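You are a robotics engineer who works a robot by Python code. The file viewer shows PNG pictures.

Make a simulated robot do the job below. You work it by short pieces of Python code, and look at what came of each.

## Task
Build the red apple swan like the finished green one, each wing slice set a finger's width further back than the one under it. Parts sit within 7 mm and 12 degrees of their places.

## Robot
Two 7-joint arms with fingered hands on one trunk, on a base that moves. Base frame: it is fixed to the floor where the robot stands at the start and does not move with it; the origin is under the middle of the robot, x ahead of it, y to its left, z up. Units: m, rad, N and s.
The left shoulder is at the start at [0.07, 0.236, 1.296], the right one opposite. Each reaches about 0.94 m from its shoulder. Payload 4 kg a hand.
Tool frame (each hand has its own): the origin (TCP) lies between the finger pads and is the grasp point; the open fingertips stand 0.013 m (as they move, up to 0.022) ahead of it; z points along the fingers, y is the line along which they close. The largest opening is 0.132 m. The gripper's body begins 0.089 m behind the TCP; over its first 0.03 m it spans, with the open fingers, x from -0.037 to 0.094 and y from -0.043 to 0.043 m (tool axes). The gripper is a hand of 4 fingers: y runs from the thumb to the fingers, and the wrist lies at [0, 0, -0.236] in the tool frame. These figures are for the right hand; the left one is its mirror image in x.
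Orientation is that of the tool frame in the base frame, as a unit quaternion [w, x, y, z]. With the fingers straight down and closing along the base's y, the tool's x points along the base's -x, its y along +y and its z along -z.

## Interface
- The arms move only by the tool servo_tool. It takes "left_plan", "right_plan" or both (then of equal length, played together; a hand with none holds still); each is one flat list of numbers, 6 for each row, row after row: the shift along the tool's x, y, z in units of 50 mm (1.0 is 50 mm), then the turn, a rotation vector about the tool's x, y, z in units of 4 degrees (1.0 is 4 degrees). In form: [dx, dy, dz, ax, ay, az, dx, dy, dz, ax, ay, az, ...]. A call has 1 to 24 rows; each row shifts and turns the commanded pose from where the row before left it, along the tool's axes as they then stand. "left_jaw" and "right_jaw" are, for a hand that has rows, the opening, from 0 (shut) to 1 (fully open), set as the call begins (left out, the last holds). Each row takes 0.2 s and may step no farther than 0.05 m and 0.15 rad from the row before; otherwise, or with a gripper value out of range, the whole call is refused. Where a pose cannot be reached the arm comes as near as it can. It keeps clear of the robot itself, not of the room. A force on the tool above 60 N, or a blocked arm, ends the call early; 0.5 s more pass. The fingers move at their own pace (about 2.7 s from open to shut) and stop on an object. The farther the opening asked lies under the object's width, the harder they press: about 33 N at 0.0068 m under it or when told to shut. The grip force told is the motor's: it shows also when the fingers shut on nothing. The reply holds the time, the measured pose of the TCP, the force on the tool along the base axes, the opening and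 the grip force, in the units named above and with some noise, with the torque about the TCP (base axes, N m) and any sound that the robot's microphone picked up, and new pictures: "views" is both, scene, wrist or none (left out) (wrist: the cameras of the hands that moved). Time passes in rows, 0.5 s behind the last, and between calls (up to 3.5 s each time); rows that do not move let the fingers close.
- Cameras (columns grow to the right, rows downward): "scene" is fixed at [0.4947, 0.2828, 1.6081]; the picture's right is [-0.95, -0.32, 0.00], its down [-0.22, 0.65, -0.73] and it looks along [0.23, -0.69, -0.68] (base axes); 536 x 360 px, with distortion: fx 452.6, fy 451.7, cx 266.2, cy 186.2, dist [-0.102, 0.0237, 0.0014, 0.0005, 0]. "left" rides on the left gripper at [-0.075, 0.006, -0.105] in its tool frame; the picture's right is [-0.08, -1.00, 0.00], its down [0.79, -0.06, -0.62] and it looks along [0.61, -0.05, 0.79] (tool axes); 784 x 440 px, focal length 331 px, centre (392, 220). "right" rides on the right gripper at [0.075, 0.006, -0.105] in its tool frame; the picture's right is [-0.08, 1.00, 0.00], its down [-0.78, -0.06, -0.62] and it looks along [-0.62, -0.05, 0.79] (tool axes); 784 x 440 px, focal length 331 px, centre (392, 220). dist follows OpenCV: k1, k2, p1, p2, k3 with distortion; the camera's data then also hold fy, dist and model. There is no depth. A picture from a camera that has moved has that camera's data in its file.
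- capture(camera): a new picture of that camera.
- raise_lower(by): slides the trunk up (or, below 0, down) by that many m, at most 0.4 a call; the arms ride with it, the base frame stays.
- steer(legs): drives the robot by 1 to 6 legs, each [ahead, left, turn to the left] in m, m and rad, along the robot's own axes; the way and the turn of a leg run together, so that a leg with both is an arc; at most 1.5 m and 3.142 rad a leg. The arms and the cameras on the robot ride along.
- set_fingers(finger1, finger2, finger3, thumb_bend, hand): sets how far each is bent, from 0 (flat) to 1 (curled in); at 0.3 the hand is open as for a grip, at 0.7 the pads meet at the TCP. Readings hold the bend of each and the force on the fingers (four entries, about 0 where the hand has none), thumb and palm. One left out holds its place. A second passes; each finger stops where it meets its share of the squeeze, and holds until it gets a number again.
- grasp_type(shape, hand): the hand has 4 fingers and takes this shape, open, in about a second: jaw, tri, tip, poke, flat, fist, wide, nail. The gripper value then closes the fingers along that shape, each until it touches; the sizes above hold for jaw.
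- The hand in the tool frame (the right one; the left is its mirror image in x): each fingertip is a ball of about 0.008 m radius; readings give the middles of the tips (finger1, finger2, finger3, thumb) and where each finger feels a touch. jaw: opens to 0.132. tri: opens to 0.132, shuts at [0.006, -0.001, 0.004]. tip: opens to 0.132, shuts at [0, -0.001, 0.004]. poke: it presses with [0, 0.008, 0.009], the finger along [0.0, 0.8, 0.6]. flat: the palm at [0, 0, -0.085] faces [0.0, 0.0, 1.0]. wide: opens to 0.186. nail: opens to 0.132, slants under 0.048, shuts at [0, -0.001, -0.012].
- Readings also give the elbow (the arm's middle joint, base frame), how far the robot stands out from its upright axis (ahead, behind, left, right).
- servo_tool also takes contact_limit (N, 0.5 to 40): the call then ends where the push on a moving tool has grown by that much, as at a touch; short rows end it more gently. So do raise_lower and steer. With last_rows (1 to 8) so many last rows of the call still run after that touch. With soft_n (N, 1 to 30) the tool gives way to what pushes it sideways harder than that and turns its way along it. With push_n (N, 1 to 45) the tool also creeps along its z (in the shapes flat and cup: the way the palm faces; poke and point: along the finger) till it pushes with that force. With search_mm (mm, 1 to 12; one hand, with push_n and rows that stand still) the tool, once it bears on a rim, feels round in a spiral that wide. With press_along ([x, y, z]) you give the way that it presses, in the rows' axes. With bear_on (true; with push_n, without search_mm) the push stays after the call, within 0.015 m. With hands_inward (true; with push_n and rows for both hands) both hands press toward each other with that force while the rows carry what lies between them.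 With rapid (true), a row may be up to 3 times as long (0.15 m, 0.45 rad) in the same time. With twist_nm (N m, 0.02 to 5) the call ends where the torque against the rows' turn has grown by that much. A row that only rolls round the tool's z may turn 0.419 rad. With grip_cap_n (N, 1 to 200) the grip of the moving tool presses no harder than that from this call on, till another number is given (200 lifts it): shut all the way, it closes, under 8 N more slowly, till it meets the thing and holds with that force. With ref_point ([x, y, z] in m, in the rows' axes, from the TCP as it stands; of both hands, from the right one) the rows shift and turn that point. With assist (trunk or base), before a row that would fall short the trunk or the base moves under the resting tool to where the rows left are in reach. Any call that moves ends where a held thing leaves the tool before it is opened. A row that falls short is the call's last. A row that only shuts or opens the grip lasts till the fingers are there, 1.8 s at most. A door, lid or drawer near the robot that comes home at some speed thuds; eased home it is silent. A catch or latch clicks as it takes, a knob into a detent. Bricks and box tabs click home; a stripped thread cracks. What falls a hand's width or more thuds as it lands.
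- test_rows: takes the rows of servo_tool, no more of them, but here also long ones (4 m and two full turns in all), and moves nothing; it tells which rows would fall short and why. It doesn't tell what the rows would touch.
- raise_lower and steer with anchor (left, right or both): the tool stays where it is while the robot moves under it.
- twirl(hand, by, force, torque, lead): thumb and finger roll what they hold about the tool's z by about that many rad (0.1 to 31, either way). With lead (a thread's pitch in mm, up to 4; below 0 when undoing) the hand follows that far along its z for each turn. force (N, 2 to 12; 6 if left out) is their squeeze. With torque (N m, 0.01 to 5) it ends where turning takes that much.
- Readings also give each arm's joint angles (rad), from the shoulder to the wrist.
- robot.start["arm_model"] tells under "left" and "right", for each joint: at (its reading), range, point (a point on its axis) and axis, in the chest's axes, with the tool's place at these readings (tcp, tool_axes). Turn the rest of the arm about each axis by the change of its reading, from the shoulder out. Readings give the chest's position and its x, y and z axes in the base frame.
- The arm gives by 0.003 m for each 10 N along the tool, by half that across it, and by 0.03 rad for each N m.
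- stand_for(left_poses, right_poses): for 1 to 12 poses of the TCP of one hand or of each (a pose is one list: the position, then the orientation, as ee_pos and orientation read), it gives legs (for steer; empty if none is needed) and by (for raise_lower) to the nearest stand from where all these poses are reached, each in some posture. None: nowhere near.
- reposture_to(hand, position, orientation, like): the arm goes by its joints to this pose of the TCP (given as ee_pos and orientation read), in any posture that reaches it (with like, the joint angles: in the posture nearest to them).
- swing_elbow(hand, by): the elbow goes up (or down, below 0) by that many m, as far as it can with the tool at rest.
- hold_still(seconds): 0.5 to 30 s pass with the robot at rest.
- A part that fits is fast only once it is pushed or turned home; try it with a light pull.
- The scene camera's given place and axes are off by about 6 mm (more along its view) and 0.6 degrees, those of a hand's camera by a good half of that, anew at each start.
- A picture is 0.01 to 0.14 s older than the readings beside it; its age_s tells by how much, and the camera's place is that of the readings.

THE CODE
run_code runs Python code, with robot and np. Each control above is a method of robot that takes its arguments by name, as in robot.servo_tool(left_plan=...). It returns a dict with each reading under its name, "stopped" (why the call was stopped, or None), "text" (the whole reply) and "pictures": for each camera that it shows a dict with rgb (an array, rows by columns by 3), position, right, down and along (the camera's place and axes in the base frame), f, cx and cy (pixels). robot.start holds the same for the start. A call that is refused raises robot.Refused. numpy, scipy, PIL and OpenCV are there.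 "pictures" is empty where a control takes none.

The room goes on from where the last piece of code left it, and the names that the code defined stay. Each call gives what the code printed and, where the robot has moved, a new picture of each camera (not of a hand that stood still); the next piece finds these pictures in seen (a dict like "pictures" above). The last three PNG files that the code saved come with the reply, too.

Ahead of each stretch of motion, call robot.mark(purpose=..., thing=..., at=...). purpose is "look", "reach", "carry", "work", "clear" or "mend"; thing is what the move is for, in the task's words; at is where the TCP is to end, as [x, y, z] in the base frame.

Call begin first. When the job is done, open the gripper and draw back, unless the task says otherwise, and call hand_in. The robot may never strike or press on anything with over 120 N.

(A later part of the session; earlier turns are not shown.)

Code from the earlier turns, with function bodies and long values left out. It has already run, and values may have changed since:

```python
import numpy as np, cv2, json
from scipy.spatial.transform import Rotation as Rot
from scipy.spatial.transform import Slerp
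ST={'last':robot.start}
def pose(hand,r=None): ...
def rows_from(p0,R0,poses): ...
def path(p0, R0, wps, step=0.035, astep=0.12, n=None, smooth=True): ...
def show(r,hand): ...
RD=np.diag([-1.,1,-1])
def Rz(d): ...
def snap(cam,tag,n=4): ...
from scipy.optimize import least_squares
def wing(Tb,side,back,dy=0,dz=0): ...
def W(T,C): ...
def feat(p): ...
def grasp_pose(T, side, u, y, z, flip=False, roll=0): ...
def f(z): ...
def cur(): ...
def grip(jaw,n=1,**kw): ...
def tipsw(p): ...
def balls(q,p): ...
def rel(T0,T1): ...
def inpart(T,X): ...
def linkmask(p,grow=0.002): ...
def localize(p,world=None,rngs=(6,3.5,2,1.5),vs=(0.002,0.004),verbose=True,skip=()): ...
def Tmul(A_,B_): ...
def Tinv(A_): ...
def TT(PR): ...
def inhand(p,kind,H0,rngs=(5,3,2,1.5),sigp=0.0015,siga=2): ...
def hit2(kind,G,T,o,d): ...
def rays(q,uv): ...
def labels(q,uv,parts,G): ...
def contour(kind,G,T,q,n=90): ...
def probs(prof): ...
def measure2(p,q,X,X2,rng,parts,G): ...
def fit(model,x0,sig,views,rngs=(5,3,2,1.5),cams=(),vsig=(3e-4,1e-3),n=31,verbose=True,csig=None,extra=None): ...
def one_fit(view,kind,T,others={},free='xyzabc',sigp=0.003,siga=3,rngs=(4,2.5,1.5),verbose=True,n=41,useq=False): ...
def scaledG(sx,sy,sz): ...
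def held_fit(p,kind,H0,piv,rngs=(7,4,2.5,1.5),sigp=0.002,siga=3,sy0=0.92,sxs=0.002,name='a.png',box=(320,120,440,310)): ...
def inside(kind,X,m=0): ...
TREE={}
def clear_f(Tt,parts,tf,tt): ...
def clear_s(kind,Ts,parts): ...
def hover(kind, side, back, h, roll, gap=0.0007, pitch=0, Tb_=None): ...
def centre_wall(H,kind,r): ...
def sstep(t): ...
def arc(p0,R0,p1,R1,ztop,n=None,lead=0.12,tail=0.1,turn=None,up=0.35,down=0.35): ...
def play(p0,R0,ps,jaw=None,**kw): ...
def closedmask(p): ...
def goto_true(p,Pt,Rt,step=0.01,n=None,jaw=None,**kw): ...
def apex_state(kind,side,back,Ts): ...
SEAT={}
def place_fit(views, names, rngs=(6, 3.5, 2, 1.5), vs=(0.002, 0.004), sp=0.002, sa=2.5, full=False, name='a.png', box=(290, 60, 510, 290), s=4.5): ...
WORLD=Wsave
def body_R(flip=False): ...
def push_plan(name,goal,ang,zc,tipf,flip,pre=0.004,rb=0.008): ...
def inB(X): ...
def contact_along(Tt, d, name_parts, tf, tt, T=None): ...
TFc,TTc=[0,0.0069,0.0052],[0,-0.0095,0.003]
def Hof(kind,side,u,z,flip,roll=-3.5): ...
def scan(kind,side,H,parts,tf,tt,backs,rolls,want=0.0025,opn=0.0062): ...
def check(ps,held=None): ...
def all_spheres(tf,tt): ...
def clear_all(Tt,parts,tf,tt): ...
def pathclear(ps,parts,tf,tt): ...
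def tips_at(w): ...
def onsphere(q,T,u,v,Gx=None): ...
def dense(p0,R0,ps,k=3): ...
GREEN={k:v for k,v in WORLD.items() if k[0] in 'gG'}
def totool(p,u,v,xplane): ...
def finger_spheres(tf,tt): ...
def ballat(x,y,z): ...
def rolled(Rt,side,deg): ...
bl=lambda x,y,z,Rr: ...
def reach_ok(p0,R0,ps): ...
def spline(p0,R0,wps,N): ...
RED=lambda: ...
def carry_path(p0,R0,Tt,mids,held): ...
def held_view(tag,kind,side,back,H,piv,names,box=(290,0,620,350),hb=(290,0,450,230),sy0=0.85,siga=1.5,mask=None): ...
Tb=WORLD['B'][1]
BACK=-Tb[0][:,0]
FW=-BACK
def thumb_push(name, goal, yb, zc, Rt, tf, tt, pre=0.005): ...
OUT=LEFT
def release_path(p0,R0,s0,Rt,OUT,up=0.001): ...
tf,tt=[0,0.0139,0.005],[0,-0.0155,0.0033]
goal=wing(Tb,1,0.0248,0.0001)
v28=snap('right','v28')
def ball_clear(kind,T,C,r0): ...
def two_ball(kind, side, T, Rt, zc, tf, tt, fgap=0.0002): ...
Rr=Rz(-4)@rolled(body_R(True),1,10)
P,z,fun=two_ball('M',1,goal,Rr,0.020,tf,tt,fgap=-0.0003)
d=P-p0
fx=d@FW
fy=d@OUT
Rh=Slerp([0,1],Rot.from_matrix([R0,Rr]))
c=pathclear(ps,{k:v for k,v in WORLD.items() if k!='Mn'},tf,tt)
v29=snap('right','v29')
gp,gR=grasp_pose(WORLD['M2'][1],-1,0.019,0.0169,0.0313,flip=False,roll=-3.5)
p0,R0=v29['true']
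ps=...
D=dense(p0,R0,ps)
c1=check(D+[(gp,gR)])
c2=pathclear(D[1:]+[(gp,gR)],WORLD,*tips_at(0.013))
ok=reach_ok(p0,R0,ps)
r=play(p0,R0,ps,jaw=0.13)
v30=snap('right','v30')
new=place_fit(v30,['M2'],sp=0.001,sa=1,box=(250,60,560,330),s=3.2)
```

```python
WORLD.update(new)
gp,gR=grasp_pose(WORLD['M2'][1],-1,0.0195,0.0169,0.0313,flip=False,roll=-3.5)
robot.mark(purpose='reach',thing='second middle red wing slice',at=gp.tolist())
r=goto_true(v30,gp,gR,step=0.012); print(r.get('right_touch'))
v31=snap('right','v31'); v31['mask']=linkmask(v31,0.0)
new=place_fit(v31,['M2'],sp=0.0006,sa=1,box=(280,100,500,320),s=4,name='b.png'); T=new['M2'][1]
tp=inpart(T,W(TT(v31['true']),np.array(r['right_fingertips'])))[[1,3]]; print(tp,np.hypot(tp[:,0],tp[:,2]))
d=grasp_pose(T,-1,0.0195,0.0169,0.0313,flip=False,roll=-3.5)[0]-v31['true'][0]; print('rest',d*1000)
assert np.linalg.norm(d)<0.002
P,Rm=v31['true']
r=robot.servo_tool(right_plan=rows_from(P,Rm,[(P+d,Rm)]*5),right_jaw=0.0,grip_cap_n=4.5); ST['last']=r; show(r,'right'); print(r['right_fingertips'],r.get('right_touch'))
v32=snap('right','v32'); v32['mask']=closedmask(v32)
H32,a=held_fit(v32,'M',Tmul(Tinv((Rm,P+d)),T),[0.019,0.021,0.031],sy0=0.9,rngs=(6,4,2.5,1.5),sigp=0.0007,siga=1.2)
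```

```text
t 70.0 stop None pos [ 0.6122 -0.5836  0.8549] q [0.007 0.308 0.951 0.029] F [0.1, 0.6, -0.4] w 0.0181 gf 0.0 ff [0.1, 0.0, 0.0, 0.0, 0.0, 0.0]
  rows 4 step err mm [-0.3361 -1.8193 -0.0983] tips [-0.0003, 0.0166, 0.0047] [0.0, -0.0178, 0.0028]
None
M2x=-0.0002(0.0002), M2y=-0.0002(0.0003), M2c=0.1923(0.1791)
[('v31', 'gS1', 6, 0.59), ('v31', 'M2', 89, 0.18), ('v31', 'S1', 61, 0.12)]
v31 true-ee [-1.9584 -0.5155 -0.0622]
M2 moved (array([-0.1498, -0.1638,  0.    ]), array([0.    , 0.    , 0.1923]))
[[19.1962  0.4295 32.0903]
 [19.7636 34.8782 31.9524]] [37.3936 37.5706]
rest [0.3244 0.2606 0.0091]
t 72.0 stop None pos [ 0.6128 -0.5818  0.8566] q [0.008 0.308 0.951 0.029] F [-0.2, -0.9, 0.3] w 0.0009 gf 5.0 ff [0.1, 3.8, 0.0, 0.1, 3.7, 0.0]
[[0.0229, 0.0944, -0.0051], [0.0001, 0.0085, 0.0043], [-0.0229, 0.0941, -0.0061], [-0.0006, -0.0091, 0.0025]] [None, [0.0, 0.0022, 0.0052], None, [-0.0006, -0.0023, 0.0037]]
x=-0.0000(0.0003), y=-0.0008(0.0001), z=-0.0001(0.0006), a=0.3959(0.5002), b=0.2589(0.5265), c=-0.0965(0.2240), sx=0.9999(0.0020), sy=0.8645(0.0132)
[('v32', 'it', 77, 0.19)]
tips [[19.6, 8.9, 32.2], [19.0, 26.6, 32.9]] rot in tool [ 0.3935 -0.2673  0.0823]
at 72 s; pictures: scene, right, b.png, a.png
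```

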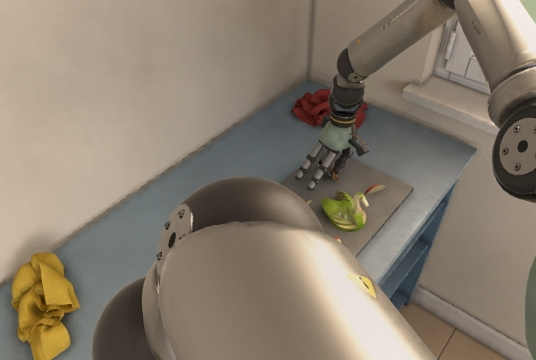

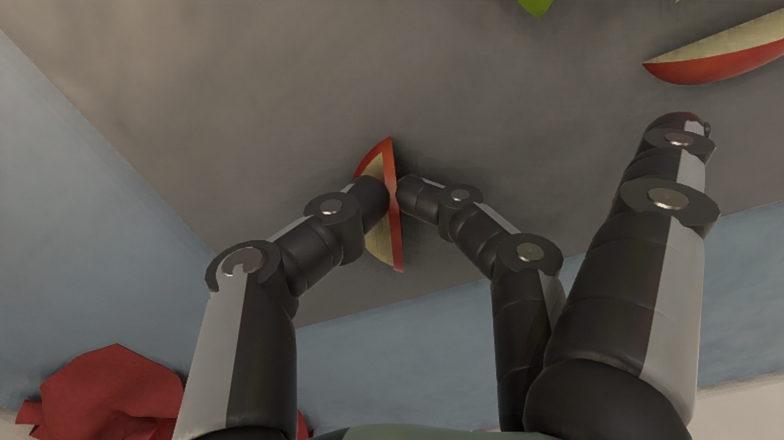

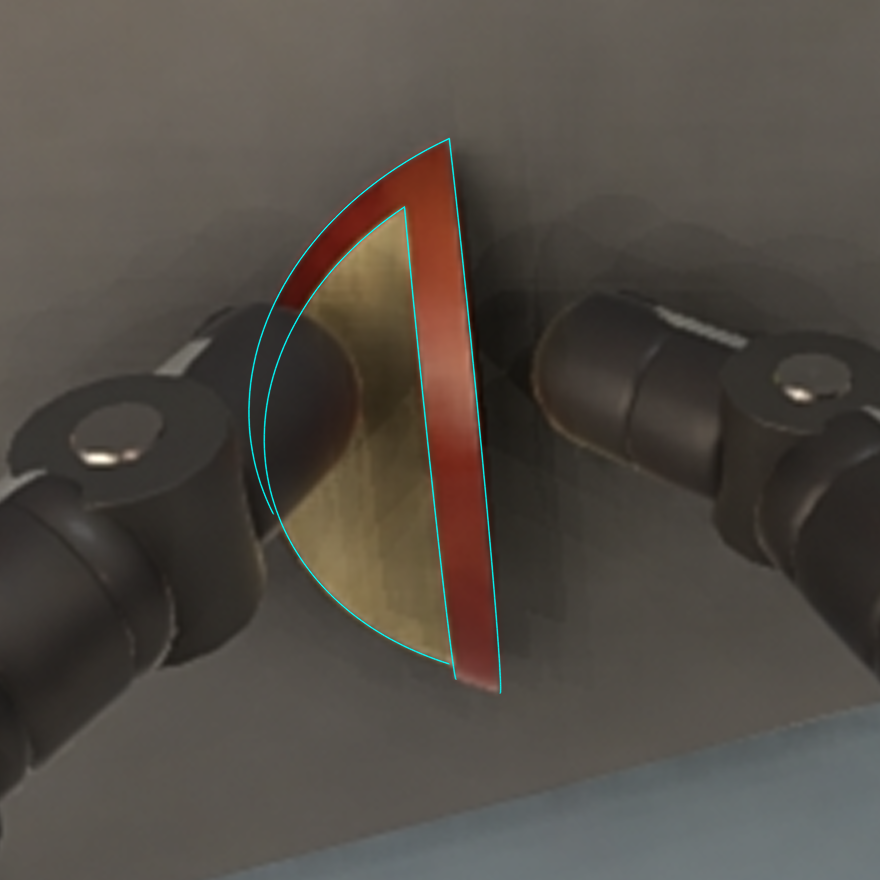

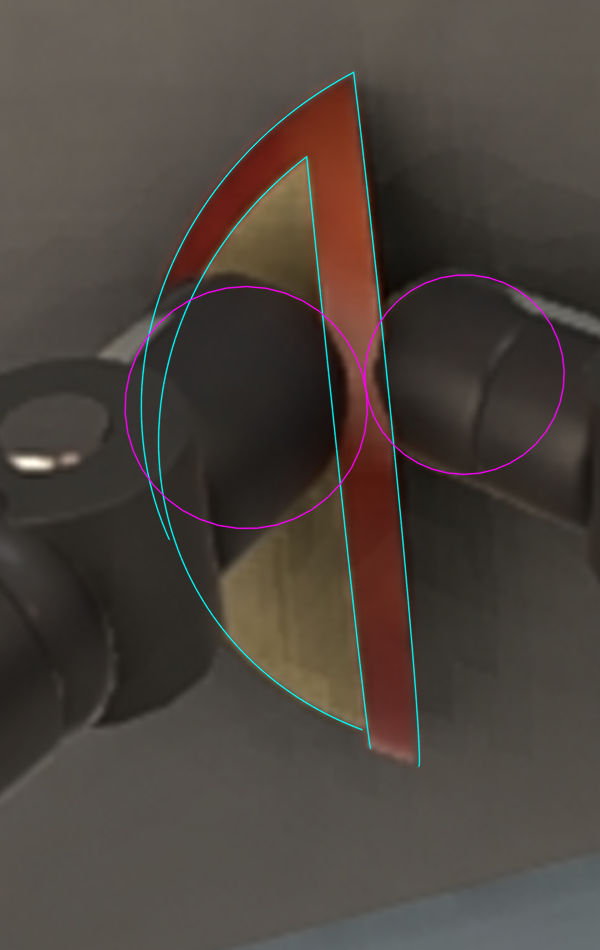

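```python
del WORLD['M2']
HM=centre_wall(H32,'M',v32['r'])
scan('M',-1,HM,RED(),TFc,TTc,[0.032,0.034],[4,7])
Ts=hover('M',-1,0.033,0.003+0.017,5,gap=0.004); Tt=Tmul(Ts,Tinv(HM))
p0,R0=pose('right')
ps,ok=carry_path(p0,R0,Tt,[(p0+[0.002,0.002,0.025],R0),(np.array([0.635,-0.51,0.925]),Rz(-3)@RD),(np.array([0.618,-0.41,0.932]),Rz(42)@RD),(Tt[1]+[0.003,-0.003,0.026],Tt[0])],('M',HM)); print(ok)
assert ok
robot.mark(purpose='carry',thing='second middle red wing slice',at=(Tt[1]-[0,0,0.017]).tolist())
r=play(p0,R0,ps); print(r.get('right_touch'))
v33,H33,new=held_view('v33','M',-1,0.024,H32,[0.019,0.021,0.031],['B','Lf','Ln','Mn'],box=(250,0,580,350),hb=(320,120,440,310))
apex_state('M',-1,0.024,Tmul(TT(v33['true']),centre_wall(H33,'M',v33['r'])))
```

```text
back 32.0 roll 4 h 3.0 comfall 2.5 lowest 1.1 2.5 Lf:0 3.0 Lf:0
back 32.0 roll 7 h 3.5 comfall 2.6 lowest 0.2 3.1 Lf:0 3.4 Lf:0
back 34.0 roll 4 h 2.0 comfall 1.5 lowest 0.1 3.3 Lf:0 3.8 Lf:0
back 34.0 roll 7 h 3.5 comfall 2.6 lowest 0.2 4.6 Lf:0 4.9 Lf:0
clearances {'neck': 0.077, 'gneck': 0.038}
[]
[52.6, 54.1, 54.7, 54.4, 53.3, 50.5, 48.1, 46.3, 43.9, 42.0, 40.4, 39.4, 39.5, 40.7, 42.8, 45.6, 48.9, 51.8, 54.0, 55.6, 51.7, 43.9, 36.0, 27.8, 18.6, 8.2, 3.5, 3.0]
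rows 18 0.02043067541221423 0.12284185845380571
True
t 76.1 stop None pos [ 0.5871 -0.3794  0.8889] q [-0.049 -0.564  0.822  0.062] F [-0.3, -0.1, -0.2] w 0.0009 gf 3.9 ff [0.1, 3.7, 0.1, 0.0, 3.7, 0.1]
  err mm [-2.5329 -0.4145  0.2636] deg [-0.0043  0.278   0.1405] bend [0.11, 0.7, 0.11, 0.69] tips [0.0001, 0.0085, 0.0043] [-0.0006, -0.0091, 0.0025]
[None, [-0.0004, 0.0015, 0.0049], None, [-0.0004, -0.0026, 0.0043]]
x=0.0000(0.0005), y=-0.0001(0.0001), z=-0.0000(0.0009), a=1.1303(0.7521), b=-0.1926(1.3267), c=-0.1256(0.3651), sx=1.0000(0.0020), sy=0.8657(0.0164)
[('v33', 'it', 43, 0.09)]
tips [[19.6, 9.1, 32.5], [19.0, 26.7, 32.8]] rot in tool [1.1303 0.1765 0.147 ]
Bx=-0.0001(0.0003), By=-0.0006(0.0002), Bc=-0.2564(0.2697), Lfx=0.0005(0.0004), Lfy=0.0003(0.0003), Lfc=-0.3070(0.3302), Lnx=-0.0003(0.0003), Lny=-0.0003(0.0003), Lnc=-0.3003(0.3289), Mnx=0.0003(0.0002), Mny=0.0000(0.0002), Mnc=0.1635(0.2796)
[('v33', 'B', 43, 0.24), ('v33', 'G', 20, 0.75), ('v33', 'gL-1', 1, 0.72), ('v33', 'gM-1', 37, 0.22), ('v33', 'gS-1', 26, 0.26), ('v33', 'S1', 87, 0.07), ('v33', 'Lf', 10, 0.24), ('v33', 'Ln', 26, 0.21), ('v33', 'Mn', 58, 0.12)]
v33 true-ee [-0.4739 -1.3845 -1.2099]
B moved (array([-0.1288, -0.5594,  0.    ]), array([ 0.    ,  0.    , -0.2564]))
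L side -1: back 12.6 (nominal 12), gap 1.2, up 0.0, roll out -0.0, nose down -0.0, nose out 0.7
L side 1: back 13.5 (nominal 12), gap -0.5, up 0.0, roll out -0.0, nose down 0.0, nose out -0.5
M side 1: back 23.5 (nominal 24), gap 1.8, up -0.0, roll out -0.0, nose down 0.0, nose out 2.2
M side -1: back 35.7 (nominal 24), gap 2.1, up 18.9, roll out 4.2, nose down -0.1, nose out -0.0
at 76 s; pictures: scene, right, b.png, a.png
```

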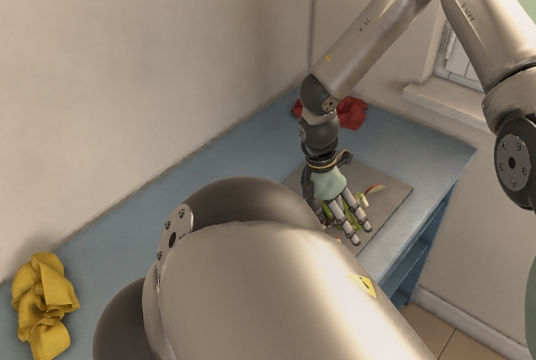

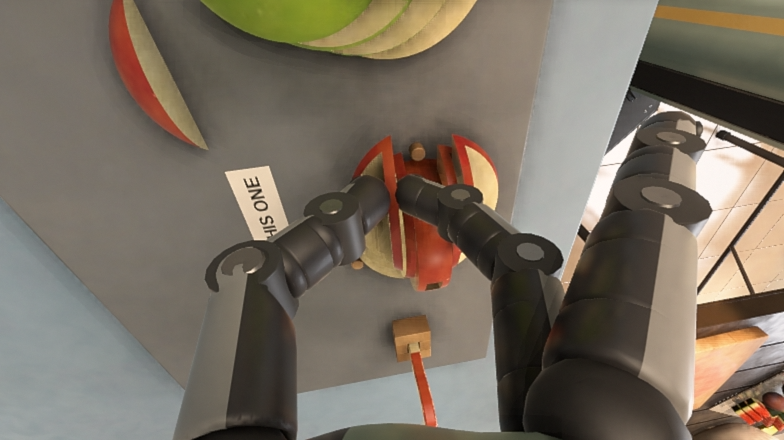

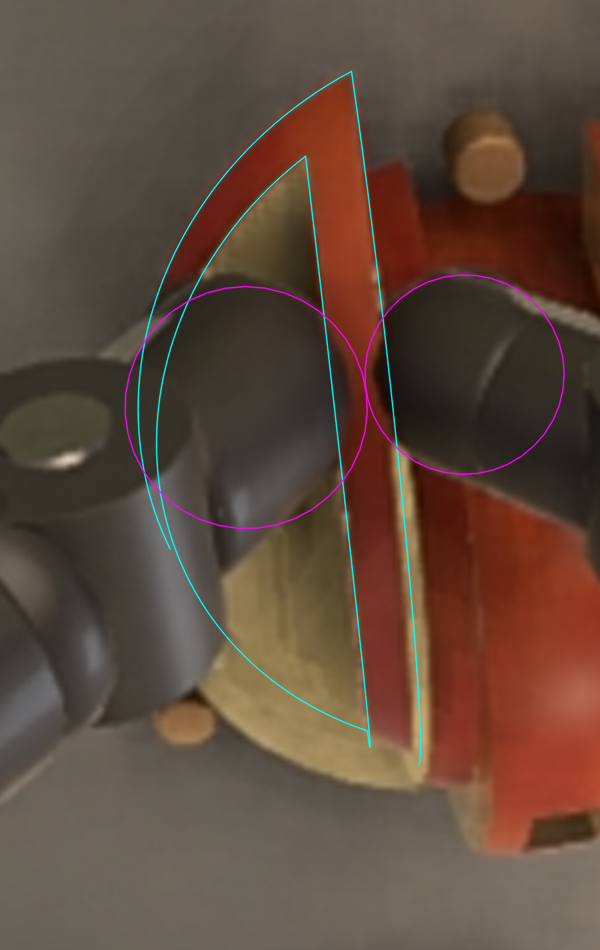

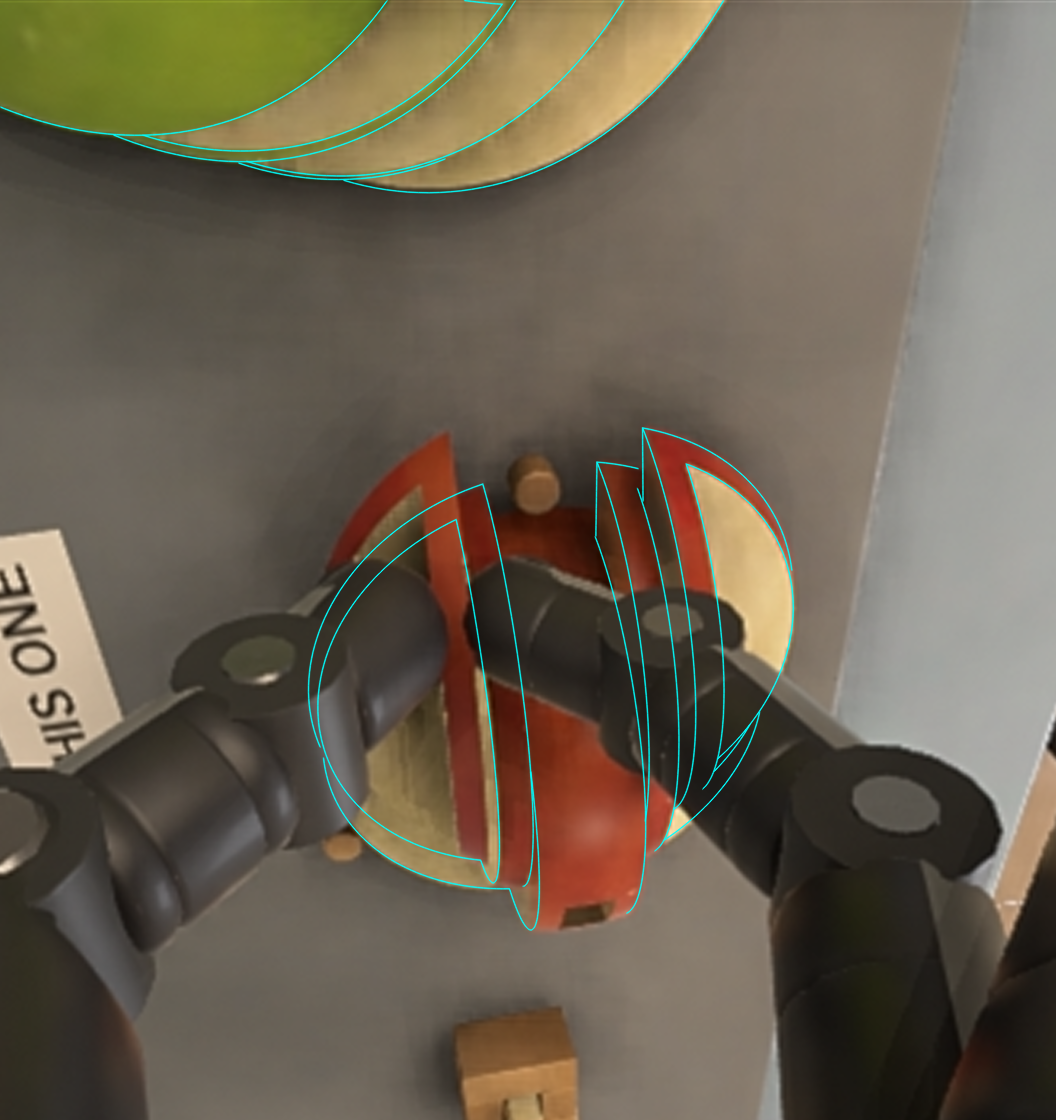

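```python
WORLD.update(new); Tb=WORLD['B'][1]; BACK=-Tb[0][:,0]; FW=-BACK; LEFT=Tb[0][:,1]; OUT=-LEFT
apex_state(*SEAT['Lf'],WORLD['Lf'][1])
HM=centre_wall(H32,'M',v33['r'])
Ts=hover('M',-1,0.0325,0.003,5,gap=0.0010); Tt=Tmul(Ts,Tinv(HM))
p0,R0=v33['true']; ps=path(p0,R0,[(Tt[1],Tt[0])],0.008); c=pathclear(ps,WORLD,TFc,TTc); print([clear_s('M',Tmul(TT(x),HM),RED()) for x in ps])
assert c>0.002 and check(ps)>0.003 and reach_ok(p0,R0,ps)
r=goto_true(v33,Tt[1],Tt[0],step=0.008); print(r.get('right_touch'))
v34,H34,new=held_view('v34','M',-1,0.024,H32,[0.019,0.021,0.031],['B','Lf','Ln','Mn'],box=(250,0,580,350),hb=(320,120,440,310))
apex_state('M',-1,0.024,Tmul(TT(v34['true']),HM)); print(clear_all(TT(v34['true']),WORLD,*tips_at(0.011)))
```

```text
L side -1: back 12.4 (nominal 12), gap 0.7, up 0.0, roll out -0.0, nose down -0.0, nose out 0.4
[(8.1, 'Lf:0'), (4.4, 'Lf:0'), (2.7, 'Lf:0')]
[np.float64(0.0002006717887768801), np.float64(0.00019183802291081707), np.float64(0.0001853309382928211), np.float64(0.00018232858545999715)]
clearances {'neck': 0.123, 'gneck': 0.027}
t 77.2 stop None pos [ 0.5896 -0.376   0.8706] q [-0.046 -0.565  0.822  0.057] F [-0.3, 0.8, -0.1] w 0.0009 gf 4.3 ff [0.0, 3.7, 0.0, 0.0, 3.8, 0.0]
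  rows 4 step err mm [ 1.8914  0.3869 -2.2462] tips [0.0001, 0.0085, 0.0043] [-0.0006, -0.0091, 0.0025]
[None, [0.0, 0.0023, 0.0047], None, [0.0011, -0.0023, 0.0031]]
x=-0.0000(0.0005), y=-0.0001(0.0001), z=-0.0000(0.0009), a=1.4444(0.7464), b=-0.0807(1.3239), c=-0.0743(0.3683), sx=1.0000(0.0020), sy=0.8645(0.0159)
[('v34', 'it', 46, 0.09)]
tips [[19.6, 9.1, 32.6], [19.0, 26.8, 32.7]] rot in tool [1.4442 0.0661 0.0909]
Bx=-0.0000(0.0003), By=-0.0003(0.0002), Bc=0.0753(0.3360), Lfx=-0.0001(0.0003), Lfy=0.0001(0.0002), Lfc=-0.3700(0.2604), Lnx=0.0000(0.0003), Lny=-0.0002(0.0002), Lnc=-0.0755(0.2882), Mnx=0.0001(0.0002), Mny=-0.0001(0.0002), Mnc=-0.0485(0.2664)
[('v34', 'B', 42, 0.18), ('v34', 'G', 20, 0.76), ('v34', 'gL-1', 1, 0.79), ('v34', 'gM-1', 35, 0.21), ('v34', 'gS-1', 24, 0.26), ('v34', 'S1', 83, 0.07), ('v34', 'Lf', 32, 0.16), ('v34', 'Ln', 22, 0.17), ('v34', 'Mn', 58, 0.12)]
v34 true-ee [-1.7278 -2.2362  0.8565]
B moved (array([-0.0153, -0.2772,  0.    ]), array([0.    , 0.    , 0.0753]))
L side -1: back 12.2 (nominal 12), gap 0.8, up 0.0, roll out -0.0, nose down -0.0, nose out 0.8
L side 1: back 13.4 (nominal 12), gap -0.2, up 0.0, roll out -0.0, nose down 0.0, nose out -0.3
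M side 1: back 23.4 (nominal 24), gap 2.2, up -0.0, roll out -0.0, nose down 0.0, nose out 2.5
M side -1: back 32.7 (nominal 24), gap 1.8, up 2.9, roll out 4.7, nose down -0.2, nose out -0.3
(0.0031, 'Lf:0')
at 77 s; pictures: scene, right, b.png, a.png
```

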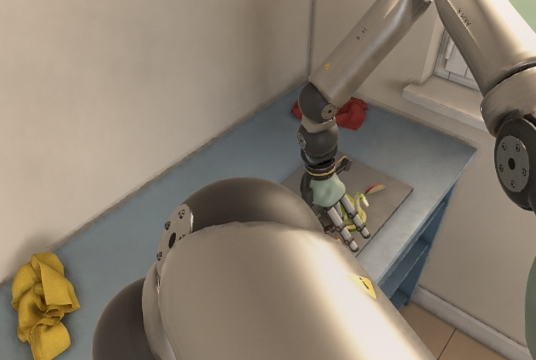

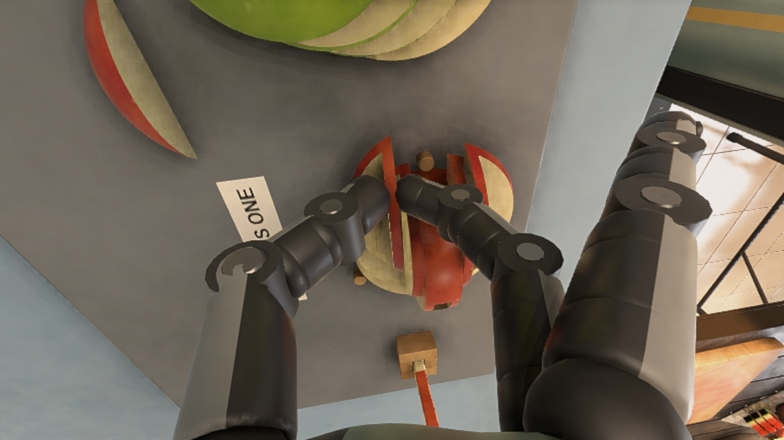

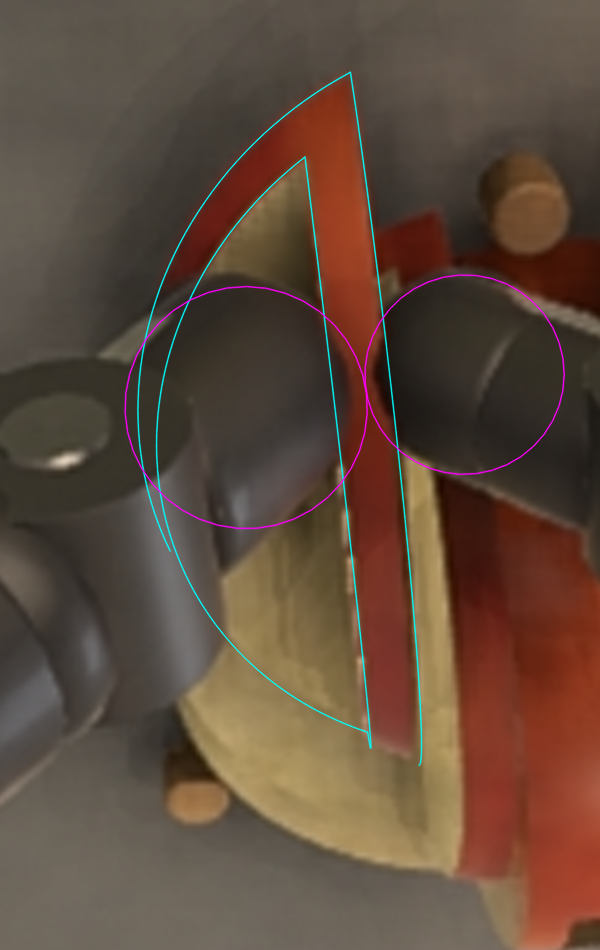

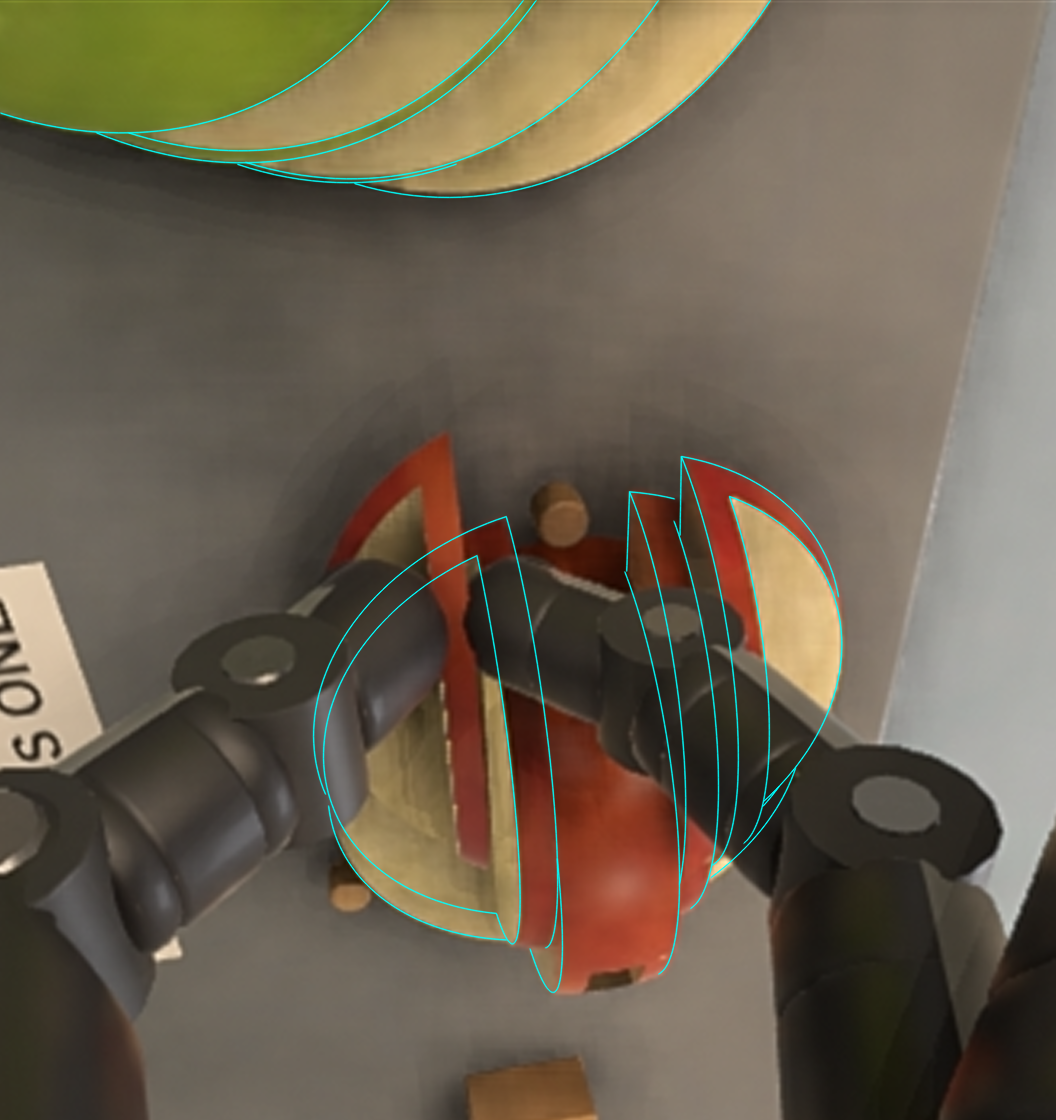

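```python
WORLD.update(new); Tb=WORLD['B'][1]; BACK=-Tb[0][:,0]; FW=-BACK; LEFT=Tb[0][:,1]; OUT=-LEFT
SEAT['Mf']=('M',-1,0.024); WORLD['Mf']=('M',wing(Tb,-1,0.0338,0.0012))
tf,tt=[0,0.0139,0.005],[0,-0.0155,0.0033]
Rr=Rz(4)@rolled(body_R(False),-1,10)
P1,z,fun=two_ball('M',-1,WORLD['Mf'][1],Rr,0.020,tf,tt); s0=P1+BACK*0.007-OUT*0.0012
goal=wing(Tb,-1,0.0245,0.0005); P2,z,fun=two_ball('M',-1,goal,Rr,0.020,tf,tt)
p0,R0=v34['true']; print(inB(p0),inB(s0),inB(P2))
ps=release_path(p0,R0,s0,Rr,OUT); D=dense(p0,R0,ps[2:])
c=pathclear(D,WORLD,tf,tt); cg=pathclear(D,GREEN,tf,tt); c1=check(ps); ok=reach_ok(p0,R0,ps)
print('end',clear_all((Rr,P2),{k:v for k,v in WORLD.items() if k!='Mf'},tf,tt))
assert c>0.001 and cg>0.005 and c1>0.005 and ok
robot.mark(purpose='work',thing='second middle red wing slice',at=P2.tolist())
r=play(p0,R0,ps,jaw=0.09)
v35=snap('right','v35'); v35['mask']=linkmask(v35,0.0)
new=place_fit(v35,['Mf','Mn','Ln','B','Lf'],sp=0.001,sa=1.5,box=(290,120,560,390),s=4)
```

```text
[[-52.2116 -21.0058  38.4142]] [[-76.0333 -20.952   25.9414]] [[-59.7333 -21.452   25.9414]]
[(1.0, 'Mf:0'), (1.0, 'Mf:0'), (1.0, 'Mf:0'), (1.2, 'Mf:0'), (1.6, 'Mf:0'), (2.0, 'Mf:0'), (2.4, 'Mf:0'), (3.1, 'Mf:0'), (4.0, 'Mf:0'), (4.2, 'Mf:0'), (4.5, 'Mf:0'), (5.0, 'Mf:0'), (5.0, 'Mf:0'), (4.9, 'Mf:16'), (4.8, 'Mf:16'), (4.5, 'Mf:16'), (4.3, 'Mf:16'), (4.0, 'Mf:16')]
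[]
clearances {'neck': 0.123, 'gneck': 0.02}
end (0.0039, 'Lf:0')
Traceback (most recent call last):
  File "code72", line 12, in <module>
    assert c>0.001 and cg>0.005 and c1>0.005 and ok
           ^^^^^^^^^^^^^^^^^^^^^^^^^^^^^^^^^^^^^^^^
AssertionError
at 77 s; pictures: scene
```

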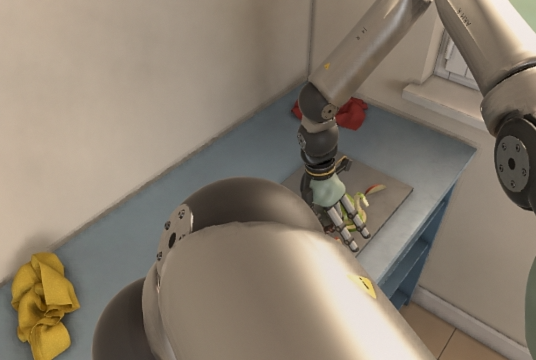

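```python
robot.mark(purpose='work',thing='second middle red wing slice',at=P2.tolist())
r=play(p0,R0,ps,jaw=0.09)
v35=snap('right','v35'); v35['mask']=linkmask(v35,0.0)
new=place_fit(v35,['Mf','Mn','Ln','B','Lf'],sp=0.001,sa=1.5,box=(290,120,560,390),s=4)
```

```text
t 80.0 stop None pos [ 0.5804 -0.399   0.8602] q [-0.056 -0.589  0.803  0.068] F [-0.9, 0.2, -0.2] w 0.0106 gf 0.1 ff [0.0, 0.1, 0.0, 0.1, 0.0, 0.0]
  err mm [1.1395 1.4469 1.2163] deg [-0.5102  0.2575 -0.3674] bend [0.01, 0.67, 0.01, 0.67] tips [-0.0003, 0.0129, 0.0042] [0.0004, -0.0149, 0.0034]
Mfx=-0.0011(0.0002), Mfy=0.0021(0.0001), Mfc=0.7689(0.2173), Mnx=0.0001(0.0006), Mny=-0.0004(0.0002), Mnc=-0.3580(1.0814), Lnx=-0.0001(0.0007), Lny=-0.0002(0.0002), Lnc=0.1769(0.6180), Bx=0.0001(0.0004), By=-0.0001(0.0002), Bc=-0.1786(0.3703), Lfx=-0.0000(0.0003), Lfy=0.0002(0.0001), Lfc=-0.3190(0.1797)
[('v35', 'B', 45, 0.22), ('v35', 'G', 40, 0.31), ('v35', 'gL-1', 41, 0.39), ('v35', 'gM-1', 50, 0.24), ('v35', 'gS-1', 53, 0.19), ('v35', 'S1', 97, 0.11), ('v35', 'Lf', 44, 0.11), ('v35', 'Ln', 23, 0.08), ('v35', 'Mn', 16, 0.23), ('v35', 'Mf', 76, 0.36)]
v35 true-ee [-0.7337 -1.4397 -0.9322]
M side -1: back 32.8 (nominal 24), gap 3.3, up -0.0, roll out -0.0, nose down -0.0, nose out -0.8
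M side 1: back 23.2 (nominal 24), gap 2.0, up -0.0, roll out -0.0, nose down 0.0, nose out 2.0
L side 1: back 13.5 (nominal 12), gap -0.1, up 0.0, roll out -0.0, nose down 0.0, nose out -0.2
B moved (array([ 0.1244, -0.1453,  0.    ]), array([ 0.    ,  0.    , -0.1786]))
L side -1: back 12.1 (nominal 12), gap 0.8, up 0.0, roll out -0.0, nose down -0.0, nose out 1.2
at 80 s; pictures: scene, right, a.png
```

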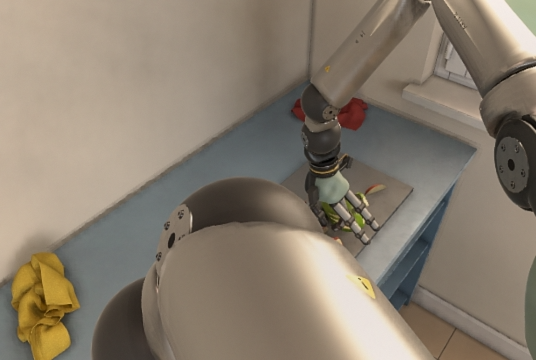

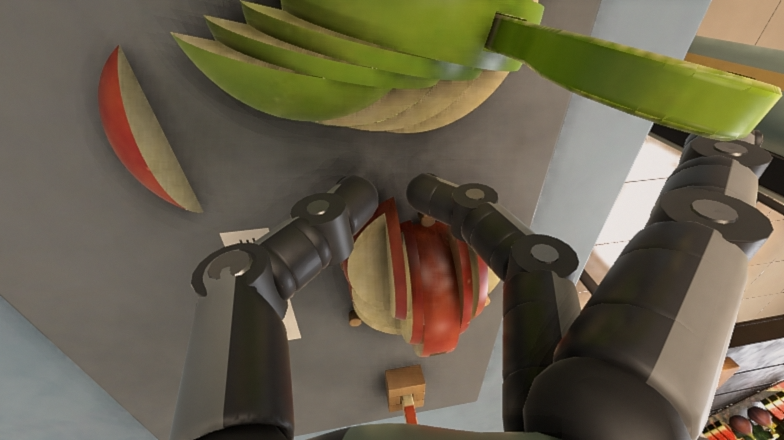

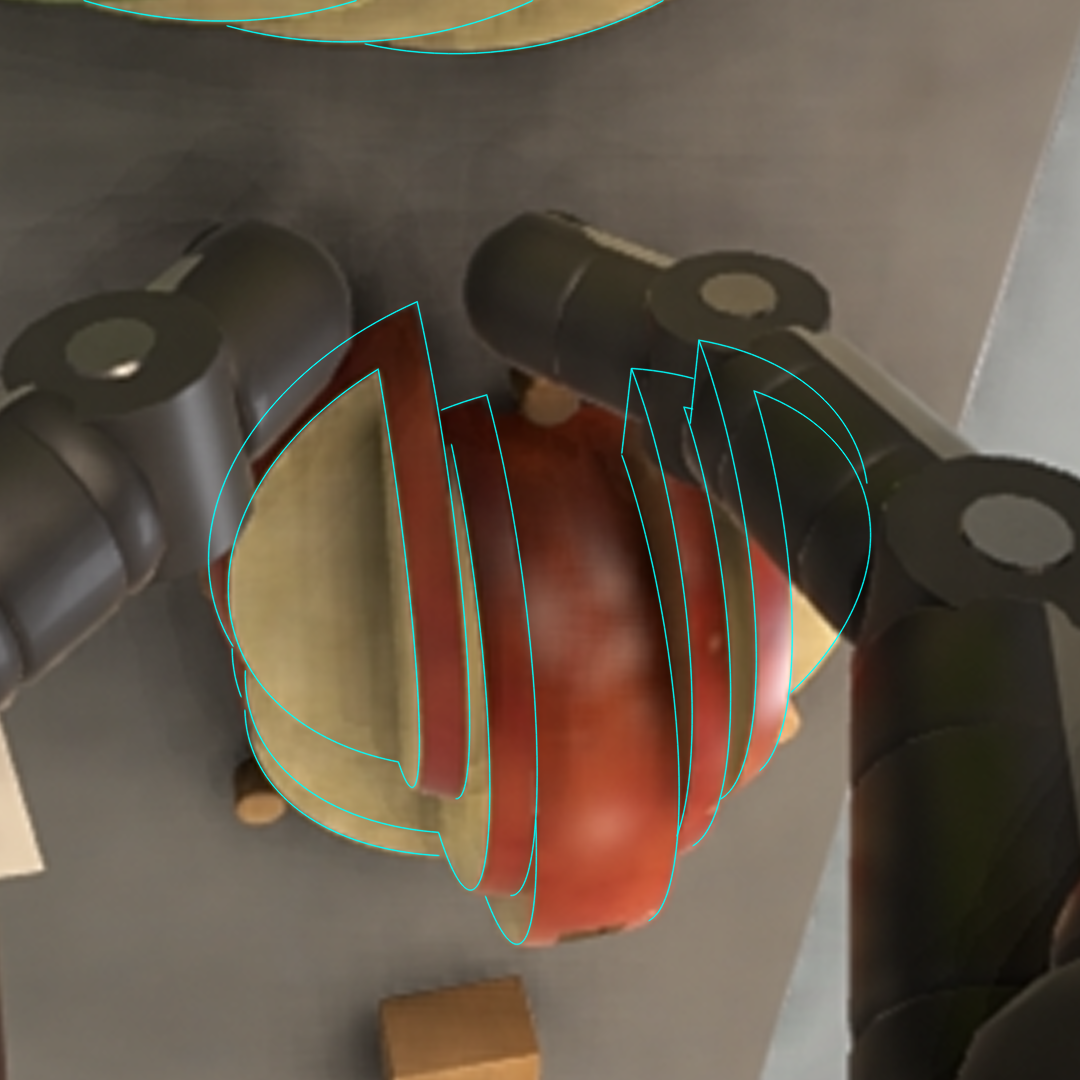

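```python
WORLD['Mf']=new['Mf']; WORLD['Lf']=new['Lf']
tf,tt=[0,0.0133,0.0048],[0,-0.0152,0.0033]
P1,z,fun=two_ball('M',-1,WORLD['Mf'][1],Rr,0.020,tf,tt)
goal=wing(Tb,-1,0.0247,0.0024); P2,z,fun=two_ball('M',-1,goal,Rr,0.020,tf,tt)
p0,R0=v35['true']; print(inB(p0),inB(P1),inB(P2))
ps=[(P1+BACK*0.0035-OUT*0.0007,Rr)]+[(P1+(P2-P1)*f,Rr) for f in (0.05,0.4,0.72,0.92,1)]
c=pathclear(ps,{k:v for k,v in WORLD.items() if k!='Mf'},tf,tt); assert c>0.002 and reach_ok(p0,R0,ps)
r=play(p0,R0,ps); print(r.get('right_touch'))
v36=snap('right','v36'); v36['mask']=linkmask(v36,0.0); WORLD['Mf']=('M',goal)
new=place_fit(v36,['Mf','Mn','Ln','B','Lf'],sp=0.001,sa=1.5,box=(290,120,560,390),s=4)
```

```text
[[-75.8807 -21.328   26.2255]] [[-68.5038 -24.269   25.8893]] [[-60.6314 -22.9287  25.8893]]
[(11.4, 'Lf:0'), (8.9, 'Lf:0'), (6.6, 'Lf:0'), (5.1, 'Lf:0'), (4.5, 'Lf:0')]
t 81.4 stop None pos [ 0.5853 -0.386   0.8605] q [-0.052 -0.593  0.801  0.067] F [-0.5, 0.0, -0.2] w 0.0107 gf 0.0 ff [0.0, 0.1, 0.0, 0.0, 0.1, 0.1]
  err mm [-1.3405  0.7846  1.5684] deg [-0.2906 -0.1979  0.1094] bend [0.01, 0.67, 0.01, 0.67] tips [0.0001, 0.0133, 0.0051] [0.0004, -0.0149, 0.0034]
None
Mfx=0.0010(0.0002), Mfy=-0.0008(0.0001), Mfc=0.2991(0.2197), Mnx=0.0000(0.0006), Mny=-0.0007(0.0003), Mnc=-0.1319(1.2749), Lnx=-0.0001(0.0006), Lny=-0.0005(0.0002), Lnc=-0.0482(0.8563), Bx=0.0000(0.0003), By=-0.0004(0.0002), Bc=-0.3256(0.3212), Lfx=0.0003(0.0004), Lfy=0.0002(0.0002), Lfc=-0.3818(0.5066)
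[('v36', 'B', 49, 0.27), ('v36', 'G', 26, 0.32), ('v36', 'gL-1', 19, 0.11), ('v36', 'gM-1', 21, 0.18), ('v36', 'gS-1', 29, 0.37), ('v36', 'S1', 88, 0.16), ('v36', 'Lf', 26, 0.19), ('v36', 'Ln', 15, 0.06), ('v36', 'Mn', 6, 0.16), ('v36', 'Mf', 51, 0.17)]
v36 true-ee [ 1.2706 -1.4388 -1.9603]
M side -1: back 25.7 (nominal 24), gap 1.7, up -0.0, roll out -0.0, nose down -0.0, nose out -0.3
M side 1: back 23.3 (nominal 24), gap 1.8, up -0.0, roll out -0.0, nose down 0.0, nose out 2.2
L side 1: back 13.5 (nominal 12), gap -0.4, up 0.0, roll out -0.0, nose down 0.0, nose out -0.4
B moved (array([ 0.0109, -0.4154,  0.    ]), array([ 0.    ,  0.    , -0.3256]))
L side -1: back 12.4 (nominal 12), gap 1.0, up 0.0, roll out -0.0, nose down -0.0, nose out 1.6
at 81 s; pictures: scene, right, a.png
```

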